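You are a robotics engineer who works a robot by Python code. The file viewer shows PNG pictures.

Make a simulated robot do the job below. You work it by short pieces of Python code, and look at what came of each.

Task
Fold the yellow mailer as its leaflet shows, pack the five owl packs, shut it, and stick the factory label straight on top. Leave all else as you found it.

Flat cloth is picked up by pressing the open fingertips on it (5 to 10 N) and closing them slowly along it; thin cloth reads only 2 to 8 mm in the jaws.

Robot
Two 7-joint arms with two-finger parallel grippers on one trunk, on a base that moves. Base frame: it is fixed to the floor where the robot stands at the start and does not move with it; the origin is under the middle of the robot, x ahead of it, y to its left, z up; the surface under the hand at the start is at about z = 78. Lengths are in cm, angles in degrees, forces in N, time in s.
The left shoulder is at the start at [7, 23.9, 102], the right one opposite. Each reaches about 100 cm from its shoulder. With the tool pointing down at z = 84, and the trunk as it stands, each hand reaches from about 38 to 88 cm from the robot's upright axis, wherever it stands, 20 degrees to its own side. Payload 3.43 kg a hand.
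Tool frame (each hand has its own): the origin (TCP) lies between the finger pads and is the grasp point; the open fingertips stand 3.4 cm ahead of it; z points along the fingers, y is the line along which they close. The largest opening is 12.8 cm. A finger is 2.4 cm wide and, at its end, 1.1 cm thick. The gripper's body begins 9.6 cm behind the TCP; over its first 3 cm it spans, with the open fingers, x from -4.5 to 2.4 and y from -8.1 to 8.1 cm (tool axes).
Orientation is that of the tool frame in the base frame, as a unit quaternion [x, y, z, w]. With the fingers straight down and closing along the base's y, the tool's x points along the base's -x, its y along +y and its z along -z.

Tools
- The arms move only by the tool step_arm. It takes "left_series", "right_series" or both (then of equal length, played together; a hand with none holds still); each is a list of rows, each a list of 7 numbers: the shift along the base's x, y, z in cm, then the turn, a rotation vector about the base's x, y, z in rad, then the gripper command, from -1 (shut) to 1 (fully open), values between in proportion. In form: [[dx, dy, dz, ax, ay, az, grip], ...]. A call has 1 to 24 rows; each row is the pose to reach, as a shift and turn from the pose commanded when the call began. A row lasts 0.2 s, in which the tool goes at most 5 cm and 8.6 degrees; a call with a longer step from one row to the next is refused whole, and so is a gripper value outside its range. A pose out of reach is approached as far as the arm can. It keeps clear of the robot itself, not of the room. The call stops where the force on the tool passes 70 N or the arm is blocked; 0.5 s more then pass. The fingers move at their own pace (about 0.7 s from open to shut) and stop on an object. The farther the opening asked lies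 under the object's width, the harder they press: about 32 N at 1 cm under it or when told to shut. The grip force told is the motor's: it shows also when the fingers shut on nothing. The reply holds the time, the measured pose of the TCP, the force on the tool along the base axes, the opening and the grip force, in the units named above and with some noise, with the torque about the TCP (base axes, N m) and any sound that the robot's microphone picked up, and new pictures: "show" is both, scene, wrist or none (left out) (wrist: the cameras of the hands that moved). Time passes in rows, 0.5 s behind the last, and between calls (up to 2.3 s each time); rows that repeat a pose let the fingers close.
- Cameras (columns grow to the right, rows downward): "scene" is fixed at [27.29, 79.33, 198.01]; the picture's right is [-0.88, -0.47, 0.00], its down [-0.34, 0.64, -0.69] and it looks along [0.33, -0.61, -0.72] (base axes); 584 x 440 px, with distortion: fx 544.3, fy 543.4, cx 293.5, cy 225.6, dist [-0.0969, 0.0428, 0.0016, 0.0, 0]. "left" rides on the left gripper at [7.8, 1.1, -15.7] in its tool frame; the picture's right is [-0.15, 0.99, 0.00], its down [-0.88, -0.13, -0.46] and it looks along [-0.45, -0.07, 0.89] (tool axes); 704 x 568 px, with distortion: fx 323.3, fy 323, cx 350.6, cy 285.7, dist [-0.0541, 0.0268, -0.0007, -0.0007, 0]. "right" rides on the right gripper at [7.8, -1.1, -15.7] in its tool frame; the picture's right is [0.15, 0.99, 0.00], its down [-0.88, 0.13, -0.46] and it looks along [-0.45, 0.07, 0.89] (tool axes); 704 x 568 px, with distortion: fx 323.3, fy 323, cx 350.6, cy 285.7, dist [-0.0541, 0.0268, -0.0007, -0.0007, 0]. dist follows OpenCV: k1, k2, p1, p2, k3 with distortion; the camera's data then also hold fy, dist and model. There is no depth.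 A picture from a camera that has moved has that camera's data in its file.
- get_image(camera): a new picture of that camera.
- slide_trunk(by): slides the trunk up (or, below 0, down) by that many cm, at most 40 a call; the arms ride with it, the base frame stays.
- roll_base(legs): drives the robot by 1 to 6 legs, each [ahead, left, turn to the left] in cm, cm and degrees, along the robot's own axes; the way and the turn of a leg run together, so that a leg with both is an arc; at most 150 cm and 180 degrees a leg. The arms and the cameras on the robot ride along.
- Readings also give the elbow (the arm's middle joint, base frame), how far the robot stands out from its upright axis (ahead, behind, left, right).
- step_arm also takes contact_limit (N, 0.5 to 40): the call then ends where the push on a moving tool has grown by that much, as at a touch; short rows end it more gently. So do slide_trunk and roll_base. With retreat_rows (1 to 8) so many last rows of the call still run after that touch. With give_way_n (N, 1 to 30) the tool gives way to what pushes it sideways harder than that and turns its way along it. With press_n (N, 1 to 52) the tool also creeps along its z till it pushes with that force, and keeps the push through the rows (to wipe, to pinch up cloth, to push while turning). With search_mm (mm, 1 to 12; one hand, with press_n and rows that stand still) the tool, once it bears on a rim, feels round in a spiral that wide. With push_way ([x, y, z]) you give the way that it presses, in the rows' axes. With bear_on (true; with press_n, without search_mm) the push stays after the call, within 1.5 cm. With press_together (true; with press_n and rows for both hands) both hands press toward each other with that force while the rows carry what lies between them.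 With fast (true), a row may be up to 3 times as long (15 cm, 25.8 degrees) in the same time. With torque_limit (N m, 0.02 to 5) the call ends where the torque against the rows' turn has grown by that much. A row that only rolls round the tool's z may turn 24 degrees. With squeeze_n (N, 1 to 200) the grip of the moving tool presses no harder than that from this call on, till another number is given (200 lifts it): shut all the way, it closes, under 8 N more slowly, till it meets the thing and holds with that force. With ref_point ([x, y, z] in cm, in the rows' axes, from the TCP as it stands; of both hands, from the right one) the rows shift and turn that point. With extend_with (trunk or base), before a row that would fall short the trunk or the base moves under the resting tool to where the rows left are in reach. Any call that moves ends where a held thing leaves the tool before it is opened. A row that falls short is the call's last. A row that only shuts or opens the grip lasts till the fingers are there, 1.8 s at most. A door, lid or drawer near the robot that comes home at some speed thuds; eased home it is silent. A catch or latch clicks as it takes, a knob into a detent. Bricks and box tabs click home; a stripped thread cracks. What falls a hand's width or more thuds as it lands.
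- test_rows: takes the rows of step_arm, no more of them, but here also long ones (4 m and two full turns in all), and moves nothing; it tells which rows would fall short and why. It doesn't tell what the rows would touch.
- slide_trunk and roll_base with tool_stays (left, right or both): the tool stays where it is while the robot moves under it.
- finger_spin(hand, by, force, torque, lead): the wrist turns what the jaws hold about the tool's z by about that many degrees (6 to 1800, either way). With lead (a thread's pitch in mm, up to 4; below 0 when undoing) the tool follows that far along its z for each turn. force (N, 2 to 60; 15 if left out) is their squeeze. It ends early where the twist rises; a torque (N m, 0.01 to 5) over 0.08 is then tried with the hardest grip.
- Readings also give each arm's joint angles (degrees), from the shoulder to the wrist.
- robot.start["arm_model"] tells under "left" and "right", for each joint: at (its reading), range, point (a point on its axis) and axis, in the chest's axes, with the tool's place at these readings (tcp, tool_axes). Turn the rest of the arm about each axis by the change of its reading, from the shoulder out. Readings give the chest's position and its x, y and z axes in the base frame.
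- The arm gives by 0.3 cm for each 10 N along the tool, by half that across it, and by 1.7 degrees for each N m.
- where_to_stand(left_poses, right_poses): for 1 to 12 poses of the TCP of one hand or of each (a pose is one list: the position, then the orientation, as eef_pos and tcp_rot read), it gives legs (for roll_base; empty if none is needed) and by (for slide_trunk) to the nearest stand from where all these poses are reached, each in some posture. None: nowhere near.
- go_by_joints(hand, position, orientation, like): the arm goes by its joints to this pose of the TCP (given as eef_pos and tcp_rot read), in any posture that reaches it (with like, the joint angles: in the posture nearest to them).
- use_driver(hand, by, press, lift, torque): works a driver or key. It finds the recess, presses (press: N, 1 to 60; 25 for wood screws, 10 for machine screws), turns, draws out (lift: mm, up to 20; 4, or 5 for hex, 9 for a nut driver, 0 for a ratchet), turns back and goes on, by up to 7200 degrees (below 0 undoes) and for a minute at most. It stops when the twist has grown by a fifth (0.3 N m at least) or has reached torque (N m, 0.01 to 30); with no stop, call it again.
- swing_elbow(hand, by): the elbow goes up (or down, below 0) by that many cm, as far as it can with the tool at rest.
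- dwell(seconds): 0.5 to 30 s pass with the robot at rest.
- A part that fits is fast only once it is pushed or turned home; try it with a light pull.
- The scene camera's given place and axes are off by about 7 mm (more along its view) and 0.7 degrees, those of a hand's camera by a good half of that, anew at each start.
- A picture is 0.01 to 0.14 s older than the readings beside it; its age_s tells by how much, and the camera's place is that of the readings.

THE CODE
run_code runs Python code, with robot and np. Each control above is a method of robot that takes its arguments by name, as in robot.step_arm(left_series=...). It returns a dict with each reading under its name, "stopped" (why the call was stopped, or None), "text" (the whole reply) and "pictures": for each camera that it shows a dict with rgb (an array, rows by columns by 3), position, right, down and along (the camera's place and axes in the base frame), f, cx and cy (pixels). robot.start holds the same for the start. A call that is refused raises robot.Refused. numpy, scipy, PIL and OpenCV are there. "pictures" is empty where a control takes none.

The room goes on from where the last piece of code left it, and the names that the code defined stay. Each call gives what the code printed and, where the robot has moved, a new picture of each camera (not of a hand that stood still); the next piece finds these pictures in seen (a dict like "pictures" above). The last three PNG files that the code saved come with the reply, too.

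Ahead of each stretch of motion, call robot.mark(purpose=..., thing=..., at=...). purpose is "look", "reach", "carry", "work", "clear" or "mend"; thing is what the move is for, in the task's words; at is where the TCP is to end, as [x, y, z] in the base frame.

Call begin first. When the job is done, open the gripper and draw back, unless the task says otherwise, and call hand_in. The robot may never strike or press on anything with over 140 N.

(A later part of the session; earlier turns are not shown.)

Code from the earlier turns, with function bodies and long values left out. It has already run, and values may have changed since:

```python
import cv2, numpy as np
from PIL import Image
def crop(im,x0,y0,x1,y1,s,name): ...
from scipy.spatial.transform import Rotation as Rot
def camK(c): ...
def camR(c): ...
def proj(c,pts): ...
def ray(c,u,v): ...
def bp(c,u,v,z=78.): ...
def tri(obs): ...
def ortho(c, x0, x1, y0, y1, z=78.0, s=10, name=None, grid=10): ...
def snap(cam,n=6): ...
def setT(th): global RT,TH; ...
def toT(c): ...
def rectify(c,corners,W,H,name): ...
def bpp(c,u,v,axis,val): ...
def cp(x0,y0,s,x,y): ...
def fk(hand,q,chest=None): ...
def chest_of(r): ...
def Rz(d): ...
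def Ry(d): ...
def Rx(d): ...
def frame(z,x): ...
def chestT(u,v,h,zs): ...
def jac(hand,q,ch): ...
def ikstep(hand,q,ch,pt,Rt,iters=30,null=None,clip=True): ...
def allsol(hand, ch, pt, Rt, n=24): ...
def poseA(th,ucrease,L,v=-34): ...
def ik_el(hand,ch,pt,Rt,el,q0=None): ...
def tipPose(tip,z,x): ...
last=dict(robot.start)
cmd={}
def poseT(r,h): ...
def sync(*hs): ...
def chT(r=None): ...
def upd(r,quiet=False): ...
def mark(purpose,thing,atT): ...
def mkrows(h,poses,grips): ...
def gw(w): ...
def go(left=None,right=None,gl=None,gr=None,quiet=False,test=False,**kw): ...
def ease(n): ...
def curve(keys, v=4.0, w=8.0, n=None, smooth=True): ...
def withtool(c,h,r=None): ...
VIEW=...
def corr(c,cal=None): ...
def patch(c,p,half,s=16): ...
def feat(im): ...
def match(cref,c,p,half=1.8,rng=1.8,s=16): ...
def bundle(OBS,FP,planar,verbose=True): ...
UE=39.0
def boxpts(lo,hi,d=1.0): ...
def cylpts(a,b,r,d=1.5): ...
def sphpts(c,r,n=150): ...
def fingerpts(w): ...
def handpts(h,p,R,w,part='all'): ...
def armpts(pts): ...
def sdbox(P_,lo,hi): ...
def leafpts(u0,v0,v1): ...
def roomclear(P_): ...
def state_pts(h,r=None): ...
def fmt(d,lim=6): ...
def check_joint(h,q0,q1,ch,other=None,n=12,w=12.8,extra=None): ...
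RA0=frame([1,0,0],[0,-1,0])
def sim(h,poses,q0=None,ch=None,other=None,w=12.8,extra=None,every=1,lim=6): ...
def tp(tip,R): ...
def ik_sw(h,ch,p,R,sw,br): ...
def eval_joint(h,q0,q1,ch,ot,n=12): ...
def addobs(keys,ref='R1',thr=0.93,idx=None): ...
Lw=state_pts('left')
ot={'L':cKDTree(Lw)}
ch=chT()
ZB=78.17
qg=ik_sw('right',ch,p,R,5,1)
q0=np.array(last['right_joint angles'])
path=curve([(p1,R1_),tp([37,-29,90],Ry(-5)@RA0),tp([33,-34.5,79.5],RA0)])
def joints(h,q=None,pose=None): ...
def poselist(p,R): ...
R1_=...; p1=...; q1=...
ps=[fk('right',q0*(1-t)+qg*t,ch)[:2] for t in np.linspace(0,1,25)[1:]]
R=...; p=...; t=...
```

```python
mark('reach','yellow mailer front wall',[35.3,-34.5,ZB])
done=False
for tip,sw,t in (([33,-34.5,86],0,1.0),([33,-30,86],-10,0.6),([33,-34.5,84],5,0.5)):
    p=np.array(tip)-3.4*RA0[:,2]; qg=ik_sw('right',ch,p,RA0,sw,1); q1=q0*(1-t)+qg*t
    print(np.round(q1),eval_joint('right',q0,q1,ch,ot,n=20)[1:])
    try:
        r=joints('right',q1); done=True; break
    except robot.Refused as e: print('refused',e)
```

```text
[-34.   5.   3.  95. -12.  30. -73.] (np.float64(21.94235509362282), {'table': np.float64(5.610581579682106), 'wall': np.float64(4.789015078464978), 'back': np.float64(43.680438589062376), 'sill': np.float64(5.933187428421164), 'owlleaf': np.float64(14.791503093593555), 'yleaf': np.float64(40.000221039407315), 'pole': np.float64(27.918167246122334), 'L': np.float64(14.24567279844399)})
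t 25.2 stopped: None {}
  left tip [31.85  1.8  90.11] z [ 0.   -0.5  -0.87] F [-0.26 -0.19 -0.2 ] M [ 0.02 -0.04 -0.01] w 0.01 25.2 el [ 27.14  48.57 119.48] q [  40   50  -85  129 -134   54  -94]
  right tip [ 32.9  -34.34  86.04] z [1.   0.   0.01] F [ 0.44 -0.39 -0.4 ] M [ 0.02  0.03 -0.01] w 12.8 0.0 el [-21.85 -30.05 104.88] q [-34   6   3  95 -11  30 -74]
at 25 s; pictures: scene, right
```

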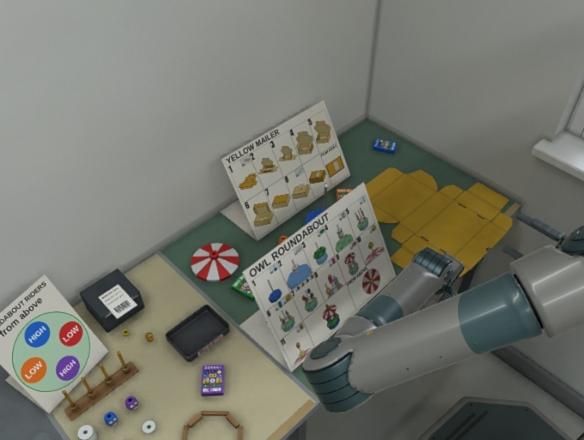

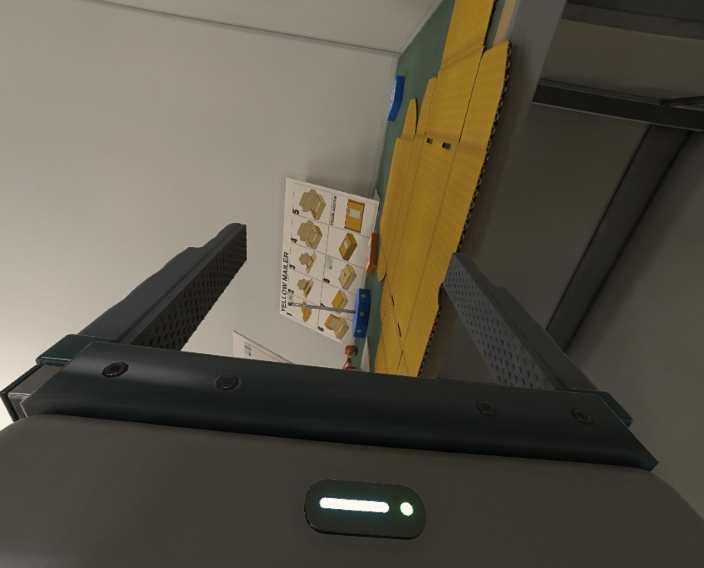

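```python
A_,B_,TB=6.66,11.0,0.3
def sym(poly,s): return [(x,s*y) for x,y in poly]
def T4(R=np.eye(3),t=(0,0,0)):
    M=np.eye(4); M[:3,:3]=R; M[:3,3]=t; return M
def hinge(pt,axis,deg):
    R=Rot.from_rotvec(np.radians(deg)*np.array(axis,float)).as_matrix(); pt=np.array([pt[0],pt[1],0.]); return T4(R,pt-R@pt)
def boxmodel(c,yaw=0,M0=None,**a):
    g=lambda k:a.get(k,0.)
    M=T4(Rz(yaw),c) if M0 is None else M0; out={}
    def add(n,M_,poly): out[n]=(np.c_[np.array(poly,float),np.zeros(len(poly)),np.ones(len(poly))]@M_.T)[:,:3]
    add('base',M,[(-A_,-B_),(A_,-B_),(A_,B_),(-A_,B_)])
    Mf=M@hinge((-A_,0),(0,1,0),g('f')); add('front',Mf,[(-A_,-10.5),(-A_,10.5),(-13.0,10.5),(-13,1.05),(-12.25,.75),(-11.95,0),(-12.25,-.75),(-13,-1.05),(-13.0,-10.5)])
    Mb=M@hinge((A_,0),(0,-1,0),g('b')); add('back',Mb,[(A_,-10.5),(A_,10.5),(12.93,10.5),(12.93,-10.5)])
    Ml=Mb@hinge((12.93,0),(0,-1,0),g('l')); add('lid',Ml,[(12.93,-9.75),(12.93,9.75),(25.87,9.75),(25.87,-9.75)])
    Mt=Ml@hinge((25.87,0),(0,-1,0),g('t')); add('tuck',Mt,[(25.87,-9.3),(25.87,9.3),(29.6,9.3),(31,8.7),(31.57,7.3),(31.57,-7.3),(31,-8.7),(29.6,-9.3)])
    for s,n in ((1,'L'),(-1,'R')):
        ear=[(7.05,10.5),(7.05,16.3),(7.45,16.7),(11.15,16.7),(12.45,14.2),(12.75,10.5)]
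        add('ef'+n,Mf@hinge((0,s*10.5),(s,0,0),g('ef'+n)),sym([(-x,y) for x,y in ear],s))
        add('eb'+n,Mb@hinge((0,s*10.5),(s,0,0),g('eb'+n)),sym(ear,s))
        add('d'+n,Ml@hinge((0,s*9.67),(s,0,0),g('d'+n)),sym([(13.3,9.67),(13.8,11.3),(15.2,13),(18.6,15.12),(23.3,15.12),(25.1,9.67)],s))
        Mo=M@hinge((0,s*B_),(s,0,0),g('o'+n)); add('o'+n,Mo,sym([(-6.8,B_),(6.8,B_),(6.8,17.2),(-6.8,17.2)],s))
        Ms=Mo@hinge((0,s*17.2),(s,0,0),g('s'+n)); add('s'+n,Ms,sym([(-6.4,17.2),(6.4,17.2),(6.4,17.87),(-6.4,17.87)],s))
        Mi=Ms@hinge((0,s*17.87),(s,0,0),g('i'+n)); add('i'+n,Mi,sym([(-6.4,17.87),(6.4,17.87),(6.1,23.87),(4.75,23.87),(4.6,24.17),(2.4,24.17),(2.3,23.87),(-2.3,23.87),(-2.4,24.17),(-4.6,24.17),(-4.75,23.87),(-6.1,23.87)],s))
        for x in (3.52,-3.52): add(f'slot{n}{x}',M,sym([(x-1.4,9.97),(x+1.4,9.97),(x+1.4,10.41),(x-1.4,10.41)],s))
    return out
def modelpts(m,skip=(),d=0.7):
    out=[]
    for k,poly in m.items():
        if k.startswith('slot') or k in skip: continue
        c=poly.mean(0)
        for i in range(len(poly)):
            a,b=poly[i],poly[(i+1)%len(poly)]
            for t in np.linspace(0,1,int(np.linalg.norm(b-a)/d)+2):
                e=a+(b-a)*t; out.append(c+np.outer(np.linspace(0,1,int(np.linalg.norm(e-c)/d/1.5)+2),e-c))
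    return np.concatenate(out)
def overlay(c,m,name,box=None,s=2,extra=None,rot=0,gain=1.0):
    c=corr(c); H_,W_=c['rgb'].shape[:2]; x0,y0,x1,y1=box or (0,0,W_,H_)
    im=cv2.resize(np.clip(c['rgb'][y0:y1,x0:x1]*gain,0,255).astype(np.uint8),None,fx=s,fy=s,interpolation=cv2.INTER_CUBIC)
    def px(P_): return (proj(c,P_)-[x0,y0]+.5)*s-.5
    for k,poly in (m or {}).items():
        for i in range(len(poly)):
            uv=px(np.linspace(poly[i],poly[(i+1)%len(poly)],8))
            if np.abs(uv).max()<6000: cv2.polylines(im,[np.round(uv*16).astype(np.int32)],False,(0,255,255),1,cv2.LINE_AA,4)
    if extra is not None:
        for uv in px(extra):
            if np.abs(uv).max()<6000: cv2.circle(im,(int(uv[0]),int(uv[1])),2,(255,0,0),-1)
    Image.fromarray(np.rot90(im,rot)).save(name)
def look(*names,n=5):
    for h in names: VIEW[h]=withtool(snap(h,n),h)
look('right','left'); VIEW['R4']=VIEW['right']
CB=np.array([48.96,-31.03,78.27])
overlay(VIEW['right'],boxmodel(CB),'a.png',box=(340,0,580,400),s=4,rot=-1,extra=np.array([[UE,v,78.0] for v in range(-55,-10,2)]))
overlay(VIEW['right'],None,'b.png',box=(400,20,560,220),s=7,rot=-1)
overlay(VIEW['left'],boxmodel(CB),'c.png',box=(40,120,400,420),s=3,rot=2)
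```

```text
at 25 s; pictures: a.png, b.png, c.png
```

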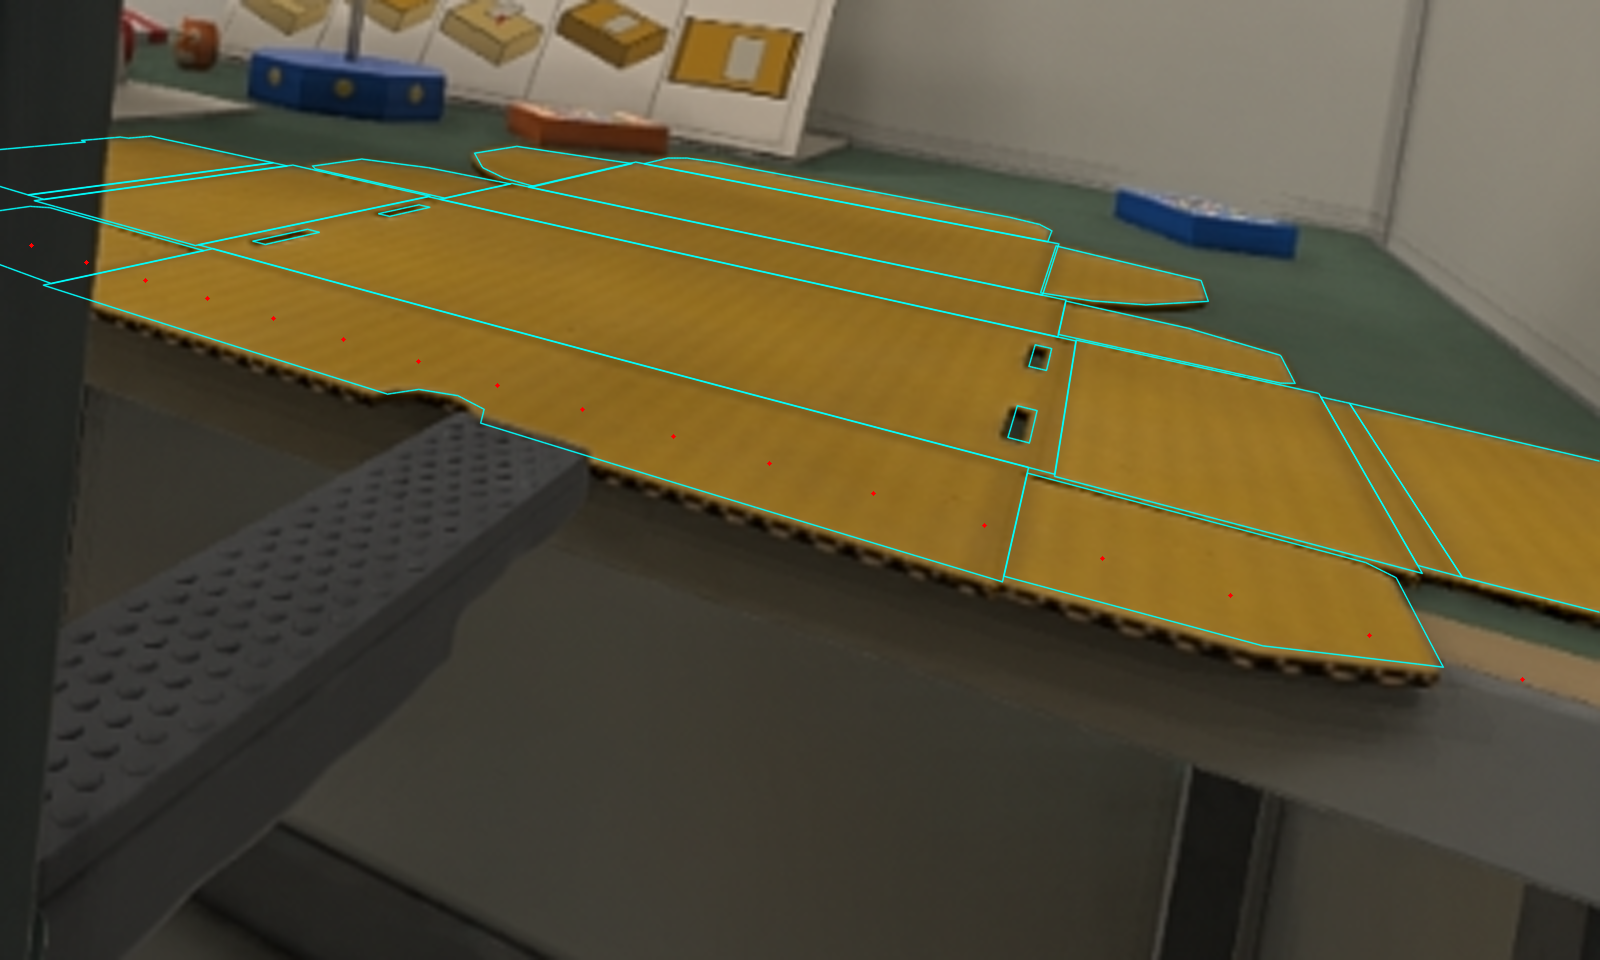

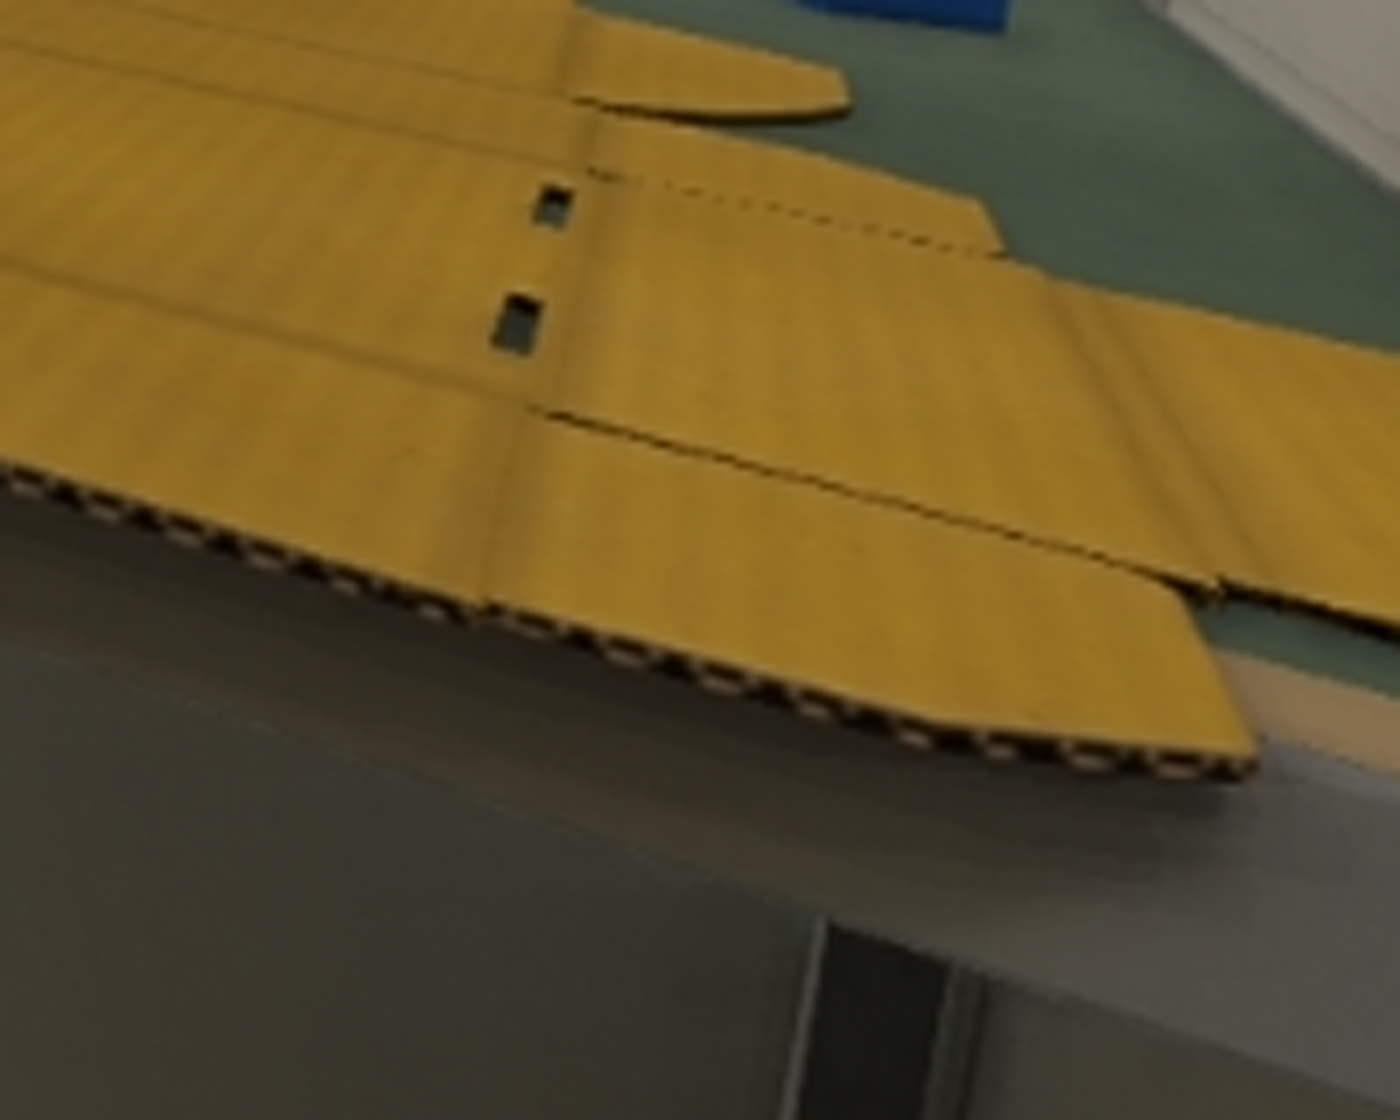

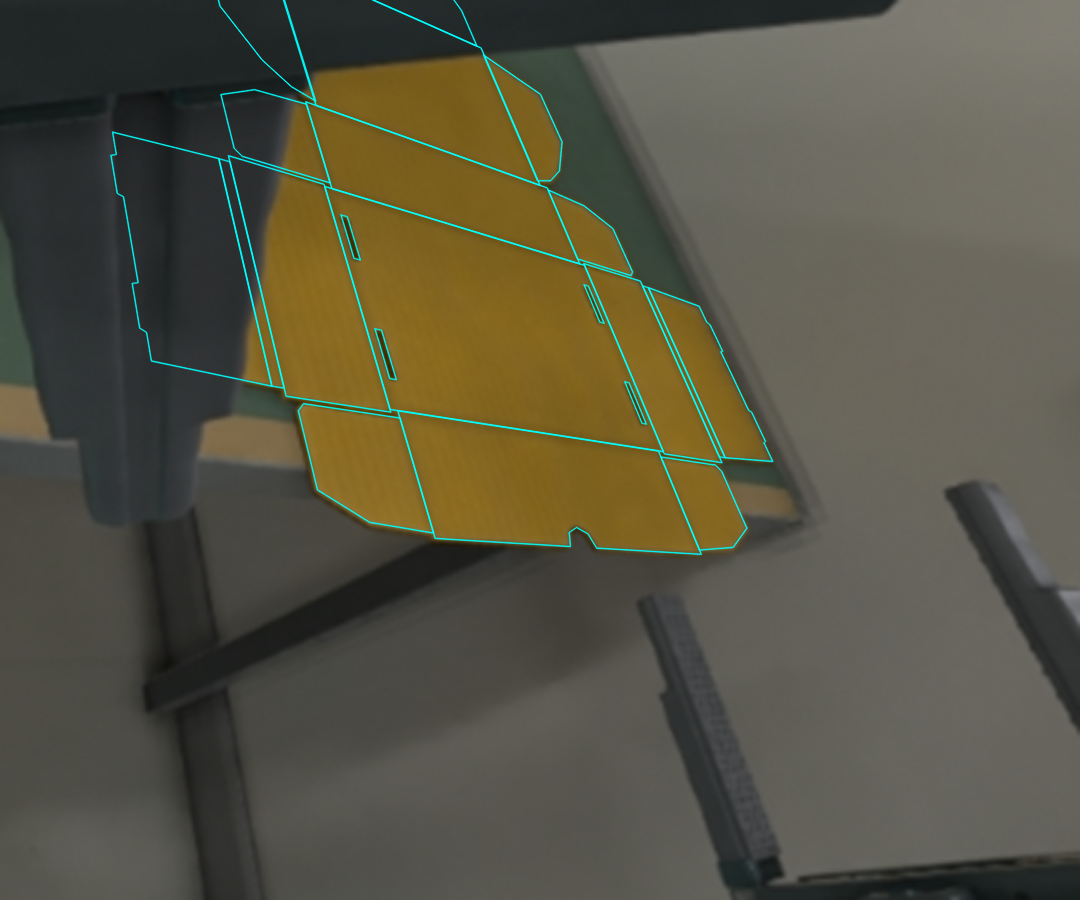

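```python
ZB=78.15
path=curve([cmd['right'],tp([33.6,-34.5,80.3],RA0),tp([35.6,-34.5,ZB],RA0),tp([38.5,-34.5,ZB],RA0)],v=2.6)
print(len(path),[np.round(p+3.4*R[:,2],1) for p,R in path])
g=list(np.linspace(0.6,gw(3),4))+[gw(3)]*(len(path)-4)
mark('reach','yellow mailer front wall',path[-1][0])
r=go(right=path+[path[-1]],gr=g+[-1])
```

```text
6 [array([ 32.9, -34.4,  84.8]), array([ 33.2, -34.5,  82.5]), array([ 33.6, -34.5,  80.2]), array([ 35. , -34.5,  78.4]), array([ 37.2, -34.5,  78.2]), array([ 38.5, -34.5,  78.2])]
t 27.2 stopped: None {"right joints allow a turn about the tool's z of": [290.0, -120.0]}
  left tip [31.84  1.98 90.05] z [ 0.   -0.5  -0.87] F [ 0.16 -0.16 -0.6 ] M [ 0.02 -0.    0.  ] w 0.01 24.8 el [ 27.14  48.57 119.48] q [  40   50  -85  129 -134   54  -94]
  right tip [ 38.36 -34.52  78.13] z [ 1.  0. -0.] F [-0.92 -0.4   3.1 ] M [ 0.   -0.15 -0.03] w 0.25 31.6 el [-13.23 -29.97 100.99] q [-21   4   3  74 -12  38 -76]
at 27 s; pictures: scene, right
```

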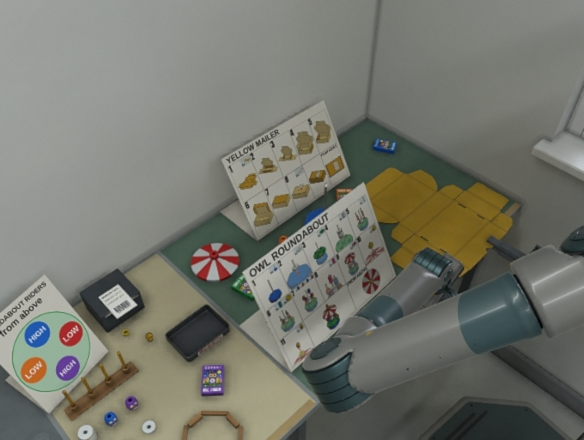

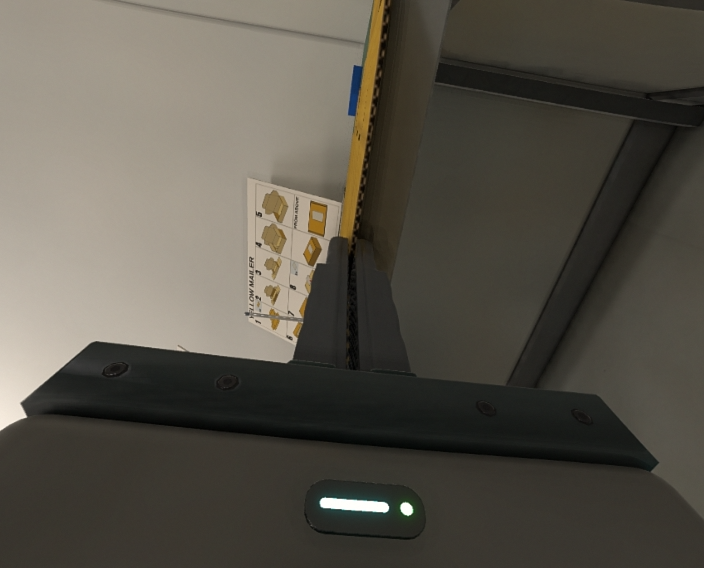

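```python
ZB=78.22
path=curve([cmd['right'],tp([31.5,-34.5,ZB+0.05],RA0)],v=2.2)
mark('work','yellow mailer',path[-1][0])
r=go(right=path,gr=-1)
look('left')
CB=np.array([41.96,-31.03,78.33])
overlay(VIEW['left'],boxmodel(CB),'c.png',box=(40,120,400,420),s=3,rot=2)
```

```text
t 28.9 stopped: None {"right joints allow a turn about the tool's z of": [290.0, -110.0]}
  left tip [31.88  1.96 90.04] z [ 0.   -0.5  -0.87] F [-0.16 -0.16 -0.1 ] M [ 0.01 -0.01  0.  ] w 0.01 25.1 el [ 27.14  48.57 119.48] q [  40   50  -85  129 -134   54  -94]
  right tip [ 31.58 -34.57  78.18] z [ 1.    0.   -0.01] F [-0.31  0.32  0.1 ] M [-0.05 -0.01 -0.03] w 0.25 32.2 el [-18.22 -29.36 102.81] q [-28   4   4  77 -12  42 -76]
at 29 s; pictures: scene, right, c.png
```

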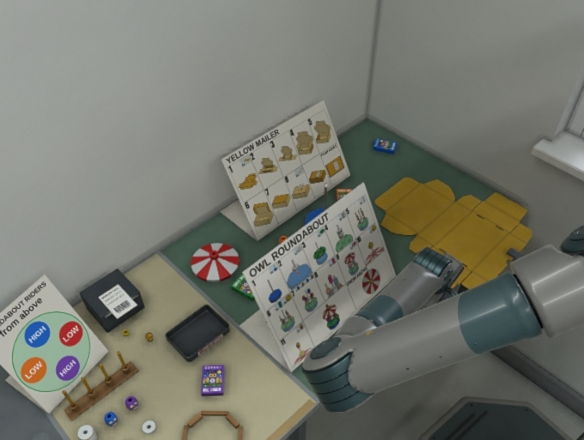

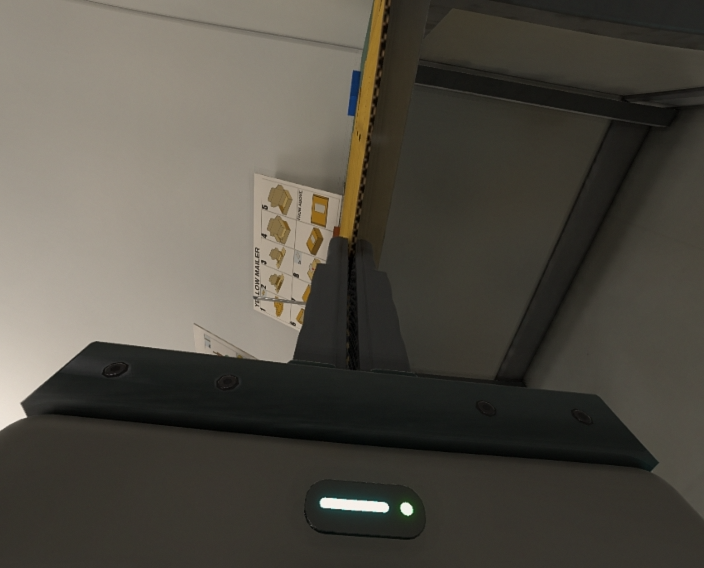

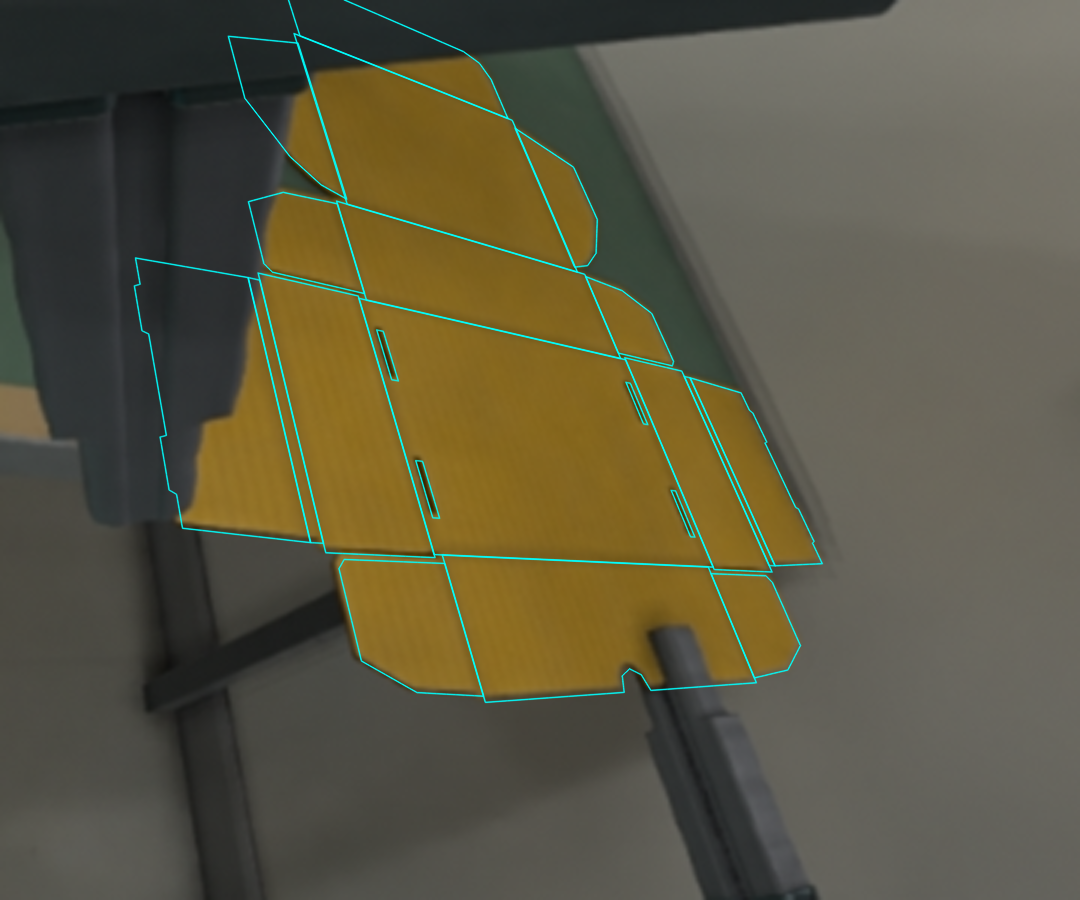

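```python
p0=cmd['right']
path=[p0]+curve([p0,tp([38.55,-34.5,ZB],RA0)],v=2.4)
mark('reach','yellow mailer floor',path[-1][0])
r=go(right=path+[path[-1]],gr=[gw(2.4)]*len(path)+[-1])
look('left')
CB=np.array([42.15,-31.03,78.33])
overlay(VIEW['left'],boxmodel(CB),'c.png',box=(40,120,400,420),s=3,rot=2)
def arc(pose,pt,axis,deg,n,dz=None):
    p,R=pose; out=[]; pt=np.array(pt,float)
    for f in ease(n):
        Q=Rot.from_rotvec(np.radians(deg*f)*np.array(axis,float)).as_matrix()
        out.append((pt+Q@(p-pt)+(0 if dz is None else np.array(dz)*min(1,f*3)),Q@R))
    return out
HB=np.array([CB[0]+A_,-31.03,78.25]); G0=cmd['right']
path=arc(G0,HB,[0,1,0],112,15,dz=[0,0,0.2])
sim('right',path,other=state_pts('left'),w=0.25)
go(right=path,test=True)
```

```text
t 31.0 stopped: None {"right joints allow a turn about the tool's z of": [290.0, -120.0]}
  left tip [31.86  1.96 90.04] z [ 0.   -0.5  -0.87] F [-0.61  1.28  0.1 ] M [-0.03  0.01 -0.02] w 0.01 25.3 el [ 27.14  48.57 119.48] q [  40   50  -85  129 -134   54  -94]
  right tip [ 38.56 -34.54  78.2 ] z [ 1.    0.   -0.01] F [ 0.06 -0.19  0.5 ] M [-0.01 -0.03  0.04] w 0.25 32.3 el [-13.28 -29.36 100.99] q [-21   4   3  74 -12  38 -75]
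0 tip [ 38.58 -34.5   79.03] el [-15. -30. 102.] q [-23   5   2  81 -13  29 -74]  {'table': 0.5}
1 tip [ 38.78 -34.5   80.47] el [-17. -32. 103.] q [-26   8  -1  93 -14  12 -70]  {'table': 1.3}
2 tip [ 39.17 -34.5   81.88] el [-18. -35. 103.] q [-27  13  -5 103 -13  -5 -67]  {'table': 2.7}
3 tip [ 39.75 -34.5   83.22] el [-17. -39. 104.] q [-26  19 -10 111 -10 -22 -65]  {'table': 4.1, 'sill': 3.9}
4 tip [ 40.51 -34.5   84.47] el [-14. -42. 104.] q [-22  23 -13 117  -4 -38 -65]  {'table': 5.4, 'sill': 0.5}
5 tip [ 41.42 -34.5   85.57] el [-10. -45. 104.] q [-16  26 -16 120   2 -53 -65]  {'wall': 4.6, 'sill': -1.7}
6 tip [ 42.47 -34.5   86.52] el [ -6. -46. 104.] q [ -9  28 -17 121   9 -67 -66]  {'wall': 3.3, 'sill': -2.7}
7 tip [ 43.65 -34.5   87.32] el [ -1. -47. 104.] q [ -2  28 -19 120  15 -80 -67]  {'wall': 2.8, 'sill': -2.8}
8 tip [ 44.92 -34.5   87.95] el [  4. -46. 104.] q [  6  27 -20 117  20 -90 -67]  {'wall': 3.0, 'sill': -2.6}
9 tip [ 46.27 -34.5   88.39] el [  9. -46. 104.] q [ 13  25 -21 111  25 -99 -68]  {'wall': 3.6, 'sill': -2.0}
10 tip [ 47.67 -34.5   88.65] el [ 14. -45. 106.] q [  20   23  -22  103   28 -106  -69]  {'wall': 4.6, 'sill': -1.0}
11 tip [ 49.09 -34.5   88.71] el [ 18. -44. 107.] q [  26   21  -24   94   30 -111  -71]  {'wall': 5.8, 'sill': 0.2}
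12 tip [ 50.51 -34.5   88.57] el [ 23. -45. 111.] q [  36   23  -35   82   41 -110  -67]  {'wall': 4.1, 'sill': 1.3}
13 tip [ 51.89 -34.5   88.24] el [ 27. -43. 113.] q [  42   19  -37   68   42 -112  -71]  {'sill': 4.3}
14 tip [ 52.63 -34.5   87.97] el [ 30. -41. 115.] q [  46   17  -38   59   43 -113  -74]  {}
test: every row is in reach
at 31 s; pictures: scene, right, c.png
```

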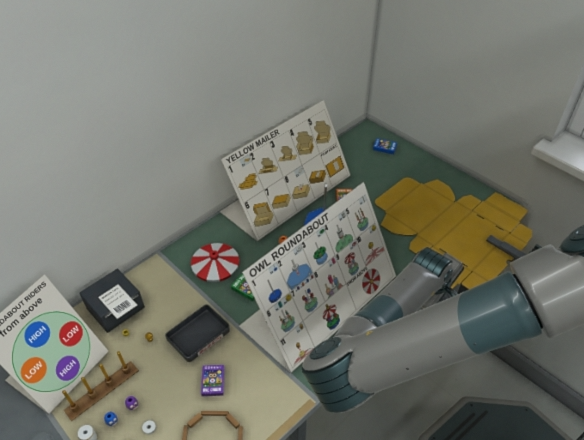

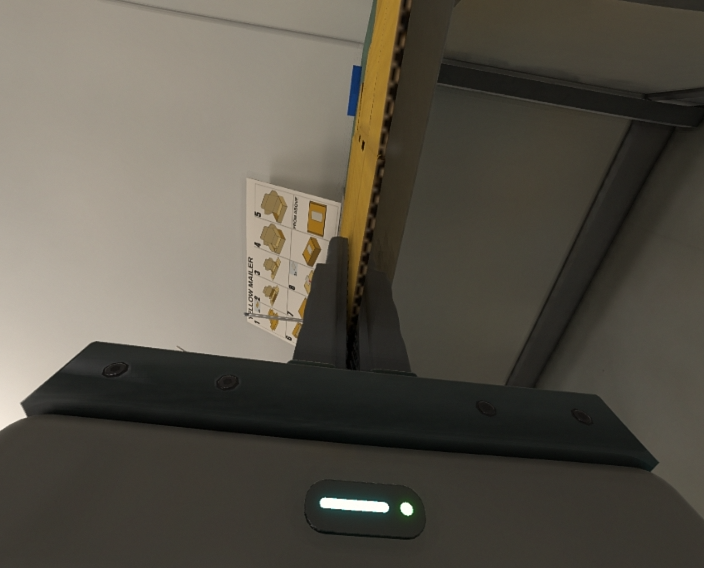

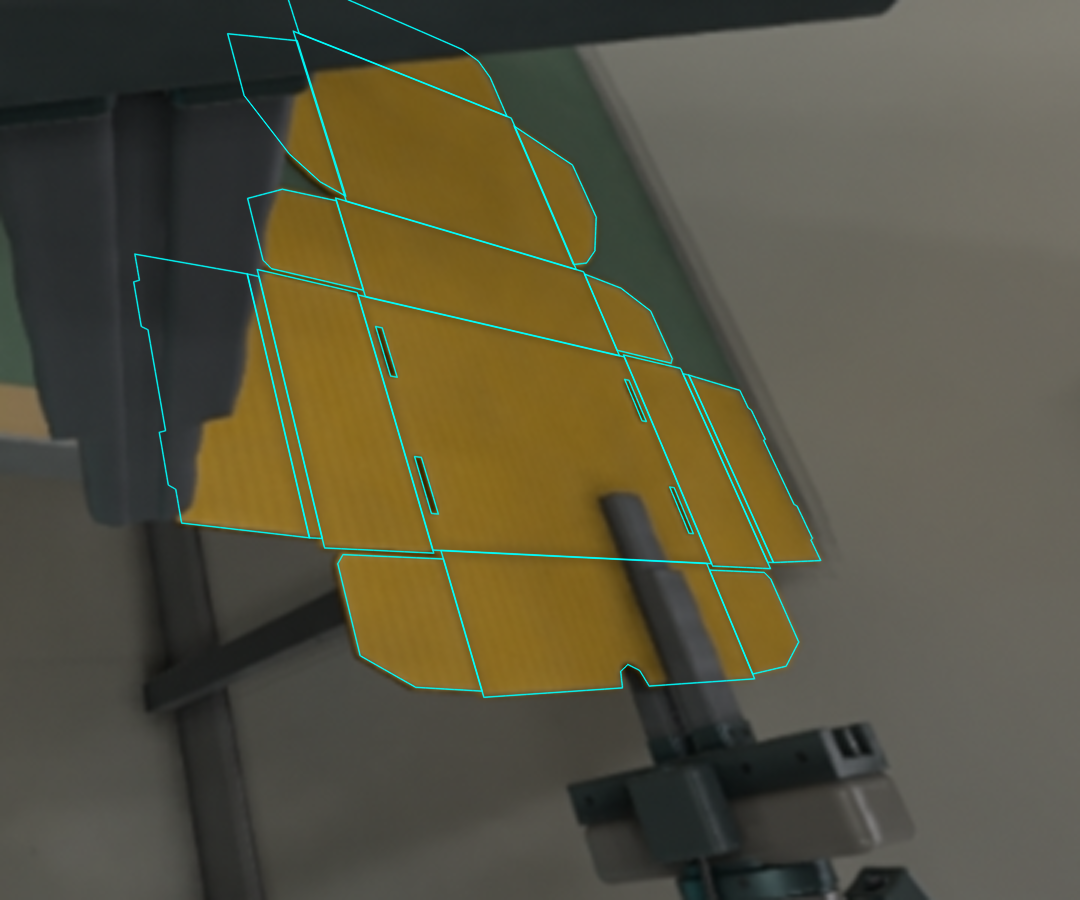

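```python
def simq(h,poses,q0=None,ch=None,sub=2):
    q=np.array(q0 if q0 is not None else last[h+'_joint angles']); ch=ch or chT(); els=[];qs=[];es=[]
    prev=fk(h,q,ch)[:2]
    for p,R in poses:
        for pp,RR in curve([prev,(p,R)],n=sub) if sub>1 else [(p,R)]: q,e,pts=ikstep(h,q,ch,pp,RR)
        prev=(p,R); els.append(pts[3]); qs.append(q); es.append(e)
    return np.array(els),np.array(qs),np.array(es)
for yaw in (0,-2,-4,-6,3):
    ps=[]
    base=arc(G0,HB,[0,1,0],112,16,dz=[0,0,0.2]); th=112*ease(16)
    for (p,R),t in zip(base,th):
        y=yaw*np.interp(t,[0,8,25,70],[0,1,1,0]); Q=Rz(y); c=np.array([HB[0],-34.5,78.25])
        ps.append((c+Q@(p-c),Q@R))
    els,qs,es=simq('right',ps); print(yaw,els[:,1],qs[-1],es.max().round(2))
for sw in (0,5,10,15,20):
    qq=ik_sw('right',chT(),*G0,sw,1); els,qs,es=simq('right',base,q0=qq); print('sw',sw,np.round(qq),fk('right',qq,chT())[2][3],els[:,1],es.max().round(2))
```

```text
0 [-29.81 -31.59 -34.48 -37.94 -41.11 -43.45 -44.93 -45.67 -45.81 -45.48 -44.8  -43.87 -42.74 -42.68 -41.5  -40.09] [  44.23   14.86  -33.24   58.54   37.66 -114.42  -76.28] 0.0
-2 [-28.99 -29.7  -32.34 -35.61 -38.88 -41.35 -42.99 -43.92 -44.25 -44.1  -43.53 -42.71 -41.7  -42.11 -41.56 -40.14] [  44.28   14.94  -33.47   58.54   37.9  -114.34  -76.17] 0.0
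-4 [-28.16 -27.79 -30.15 -33.2  -36.57 -39.18 -40.98 -42.09 -42.63 -42.66 -42.19 -41.5  -40.63 -42.61 -41.44 -40.05] [  44.18   14.79  -33.05   58.54   37.46 -114.49  -76.38] 0.0
-6 [-27.32 -25.85 -27.92 -30.74 -34.21 -36.94 -38.91 -40.21 -40.94 -41.17 -40.82 -40.25 -42.32 -42.35 -41.74 -40.3 ] [  44.46   15.2   -34.15   58.54   38.63 -114.1   -75.84] 0.0
3 [-31.04 -34.34 -37.56 -41.29 -44.31 -46.46 -47.69 -48.15 -48.01 -47.43 -46.61 -45.52 -44.21 -42.68 -41.5  -40.09] [  44.23   14.86  -33.24   58.54   37.66 -114.42  -76.28] 0.0
sw 0 [-21.   5.   2.  74. -10.  38. -77.] [-13.06 -29.87 100.95] [-30.34 -31.91 -34.41 -37.42 -40.24 -42.39 -43.79 -44.53 -44.71 -44.45 -43.85 -43.   -41.97 -42.3  -41.71 -40.27] 0.0
sw 5 [-21.   7.  -3.  74.  -2.  38. -83.] [-13.17 -31.6  101.12] [-31.95 -32.89 -34.22 -35.85 -37.52 -38.98 -40.1  -40.82 -41.14 -41.09 -40.74 -40.18 -42.27 -42.31 -41.72 -40.28] 0.0
sw 10 [-21.  10.  -7.  74.   6.  38. -88.] [-13.13 -33.34 101.32] [-33.57 -33.86 -34.03 -34.25 -34.69 -35.37 -36.15 -36.83 -37.28 -37.47 -37.41 -37.16 -41.1  -42.92 -41.49 -40.09] 0.0
sw 15 [-20.  13. -11.  74.  14.  38. -93.] [-12.94 -35.05 101.54] [-35.18 -34.84 -33.83 -32.59 -31.79 -31.71 -32.16 -32.8  -33.38 -33.8  -34.03 -34.11 -40.7  -42.66 -41.48 -40.08] 0.0
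sw 20 [-20.  15. -15.  74.  22.  39. -98.] [-12.61 -36.74 101.79] [-36.8  -35.9  -33.61 -30.78 -28.8  -28.07 -28.25 -28.85 -29.56 -30.2  -30.71 -31.1  -42.04 -42.36 -41.75 -40.31] 0.0
at 31 s; pictures: none, as the robot has not moved
```

```python
def tilt(th): 
    Q=Ry(th); return (HB+Q@(G0[0]-HB)+[0,0,0.15*min(1,th/20)],Q@G0[1])
mark('work','yellow mailer back wall',tilt(112)[0])
r=go(right=[tilt(t) for t in (4,11.5,19.5,26)],gr=-1)
look('left')
def Mtilt(th): return T4(Ry(th),HB+[0,0,0.15]-Ry(th)@HB)@T4(t=CB)
overlay(VIEW['left'],boxmodel(None,M0=Mtilt(26),b=26),'c.png',box=(20,100,400,420),s=3,rot=2)
```

```text
t 32.4 stopped: None {"right joints allow a turn about the tool's z of": [140.0, -190.0]}
  left tip [31.95  1.85 90.07] z [ 0.   -0.5  -0.87] F [-1.14 -0.36 -0.3 ] M [ 0.01 -0.01  0.01] w 0.01 24.9 el [ 27.14  48.57 119.48] q [  40   50  -85  129 -134   54  -94]
  right tip [ 39.58 -34.55  83.01] z [ 0.91 -0.   -0.43] F [ 1.19 -0.46  1.7 ] M [ 0.07 -0.65 -0.12] w 0.26 32.2 el [-17.34 -37.24 103.66] q [-27  16  -8 109 -11 -16 -66]
at 32 s; pictures: scene, right, c.png
```

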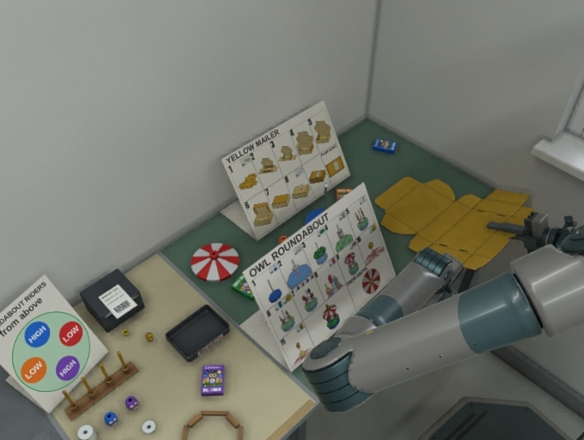

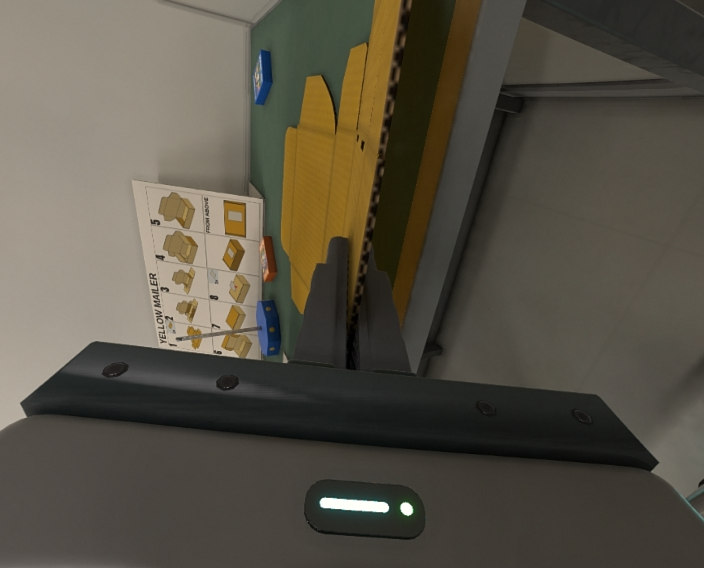

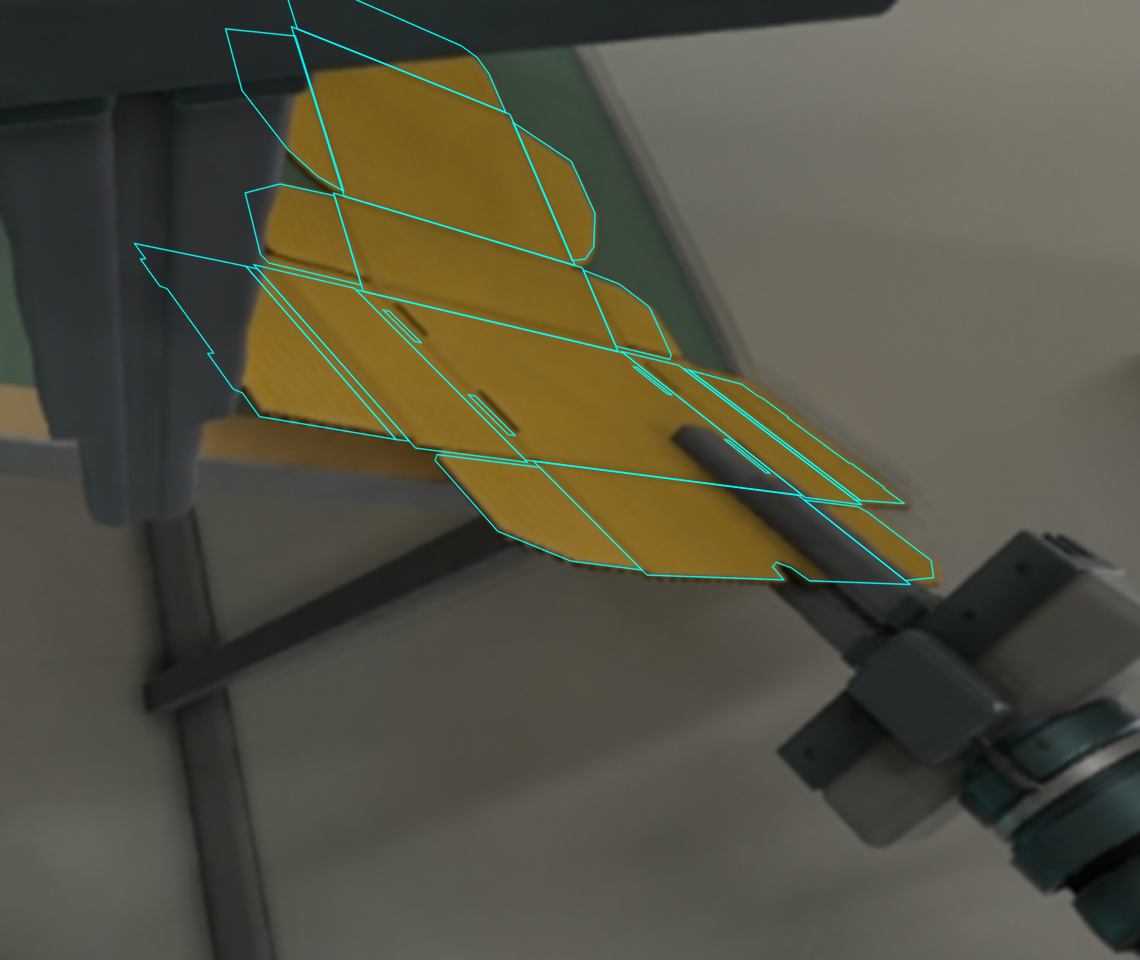

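```python
rest=[tilt(t) for t in 26+(112-26)*ease(12)]
els,qs,es=simq('right',rest); print('as is',els[:,1],els[:,2],np.round(qs[:,5]))
print(fk('right',last['right_joint angles'],chT())[2][3])
for sw in (-5,0,5,10,15):
    qq=ik_sw('right',chT(),*cmd['right'],sw,-1); els,qs,es=simq('right',rest,q0=qq); print('sw',sw,np.round(qq),fk('right',qq,chT())[2][3],'\n   ',els[:,1],els[:,2],np.round(qs[:,5]),es.max().round(2))
print(last['trunk travel left (down, up)'])
```

```text
as is [-39.8  -42.69 -44.6  -45.63 -45.95 -45.72 -45.08 -44.14 -42.97 -42.98 -41.55 -40.08] [103.83 103.83 103.56 103.26 103.19 103.49 104.22 105.35 106.89 109.61 112.35 113.99] [ -26.  -42.  -56.  -70.  -82.  -92. -100. -107. -112. -114. -114. -114.]
[-17.45 -37.27 103.67]
sw -5 [ -24.  -11.   19.  109.   49.  -33. -149.] [-13.96 -19.21 102.03] 
    [-17.12 -15.13 -14.61 -14.99 -15.91 -17.14 -18.51 -19.92 -18.71 -19.39 -21.21 -22.73] [101.92 101.61 101.22 100.95 100.99 101.45 102.35 103.65 106.47 109.03 111.72 113.44] [ -41.  -54.  -67.  -78.  -89.  -98. -105. -111. -113. -114. -114. -114.] 0.0
sw 0 [ -25.   -7.   16.  109.   47.  -29. -143.] [-15.04 -21.45 101.99] 
    [-19.05 -16.83 -16.26 -16.63 -17.55 -18.74 -20.04 -21.35 -19.48 -19.98 -21.49 -22.98] [101.79 101.35 100.84 100.47 100.46 100.91 101.82 103.17 106.11 108.71 111.55 113.3 ] [ -38.  -53.  -66.  -78.  -89.  -98. -106. -112. -113. -115. -115. -115.] 0.0
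sw 5 [ -26.   -4.   12.  109.   43.  -26. -137.] [-15.92 -23.76 102.03] 
    [-21.19 -18.82 -18.21 -18.59 -19.48 -20.62 -21.82 -23.01 -20.13 -20.22 -21.3  -22.81] [101.72 101.13 100.49 100.03  99.96 100.39 101.33 102.72 105.82 108.59 111.66 113.39] [ -36.  -51.  -65.  -78.  -89.  -99. -106. -112. -114. -115. -114. -114.] 0.01
sw 10 [ -26.   -0.    8.  109.   38.  -23. -128.] [-16.62 -26.15 102.15] 
    [-23.67 -21.29 -20.71 -21.09 -21.95 -23.   -24.06 -25.07 -19.13 -19.72 -21.29 -22.8 ] [101.74 100.97 100.19  99.62  99.49  99.91 100.87 102.3  106.27 108.85 111.67 113.4 ] [ -33.  -49.  -64.  -77.  -89.  -99. -107. -113. -113. -114. -114. -114.] 0.0
sw 15 [ -27.    3.    5.  109.   31.  -21. -119.] [-17.11 -28.57 102.33] 
    [-26.53 -24.46 -24.   -24.43 -25.23 -26.13 -26.98 -27.74 -17.56 -19.45 -21.26 -22.78] [101.86 100.94 100.01  99.33  99.14  99.54 100.52 101.99 107.09 108.99 111.68 113.41] [ -31.  -47.  -62.  -76.  -89.  -99. -107. -114. -111. -114. -114. -114.] 0.0
[-90.1, 3.9]
at 32 s; pictures: none, as the robot has not moved
```

```python
r=upd(robot.swing_elbow(hand='right',by=-1.0))
els,qs,es=simq('right',rest); print('as is',els[:,0],els[:,1],els[:,2],np.round(qs[:,5]))
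go(right=rest,test=True)
go(right=[tilt(t) for t in 26+(122-26)*ease(13)],test=True)
```

```text
t 33.5 stopped: None {}
  left tip [31.93  1.89 90.07] z [ 0.   -0.5  -0.87] F [ 0.86  0.27 -0.2 ] M [ 0.02 -0.02 -0.04] w 0.01 25.3 el [ 27.14  48.57 119.48] q [  40   50  -85  129 -134   54  -94]
  right tip [ 39.65 -34.56  83.05] z [ 0.9  -0.   -0.43] F [-0.11 -0.98  2.6 ] M [-0.01 -0.54 -0.03] w 0.25 31.8 el [-17.85 -34.61 103.37] q [-27  12  -4 109   5 -16 -85]
as is [-16.71 -14.33 -10.72  -6.14  -1.02   4.22   9.26  13.96  18.52  22.83  27.1   29.41] [-35.3  -36.29 -37.28 -38.09 -38.62 -38.8  -38.68 -38.34 -41.58 -42.17 -41.67 -40.18] [102.91 102.23 101.39 100.73 100.51 100.85 101.74 103.11 106.25 109.19 112.47 114.11] [ -26.  -42.  -58.  -72.  -85.  -96. -105. -111. -113. -114. -114. -114.]
test: every row is in reach
test: every row is in reach
at 34 s; pictures: scene
```

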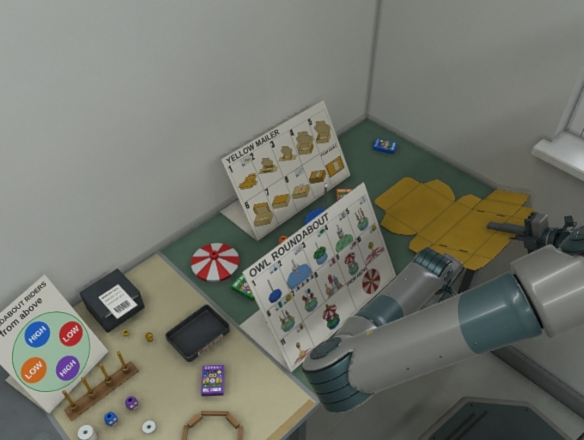

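```python
def tilt(th): 
    Q=Ry(th); return (HB+Q@(G0[0]-HB)+[0,0,0.05*min(1,th/20)],Q@G0[1])
r=go(right=[tilt(t) for t in 26+(86-26)*ease(8)],gr=-1)
look('left','scene')
def Mtilt(th): return T4(Ry(th),HB+[0,0,0.05]-Ry(th)@HB)@T4(t=CB)
overlay(VIEW['left'],boxmodel(None,M0=Mtilt(86),b=86),'c.png',box=(0,100,400,440),s=3,rot=2)
overlay(VIEW['scene'],boxmodel(None,M0=Mtilt(86),b=86),'b.png',box=(360,120,560,290),s=5)
print(robot.dwell.__doc__)
```

```text
t 35.9 stopped: None {"right joints allow a turn about the tool's z of": [90.0, -130.0]}
  left tip [31.86  1.93 90.14] z [ 0.   -0.5  -0.87] F [-0.25  0.13  0.  ] M [-0.01  0.02 -0.02] w 0.01 24.6 el [ 27.14  48.57 119.48] q [  40   50  -85  130 -134   54  -94]
  right tip [ 48.18 -34.5   88.4 ] z [ 0.07  0.   -1.  ] F [-0.1   1.33  1.7 ] M [ 0.08 -0.26  0.03] w 0.25 32.0 el [ 14.27 -37.91 103.09] q [  18   12  -10  102   16 -112  -82]
None
at 36 s; pictures: scene, right, c.png, b.png
```

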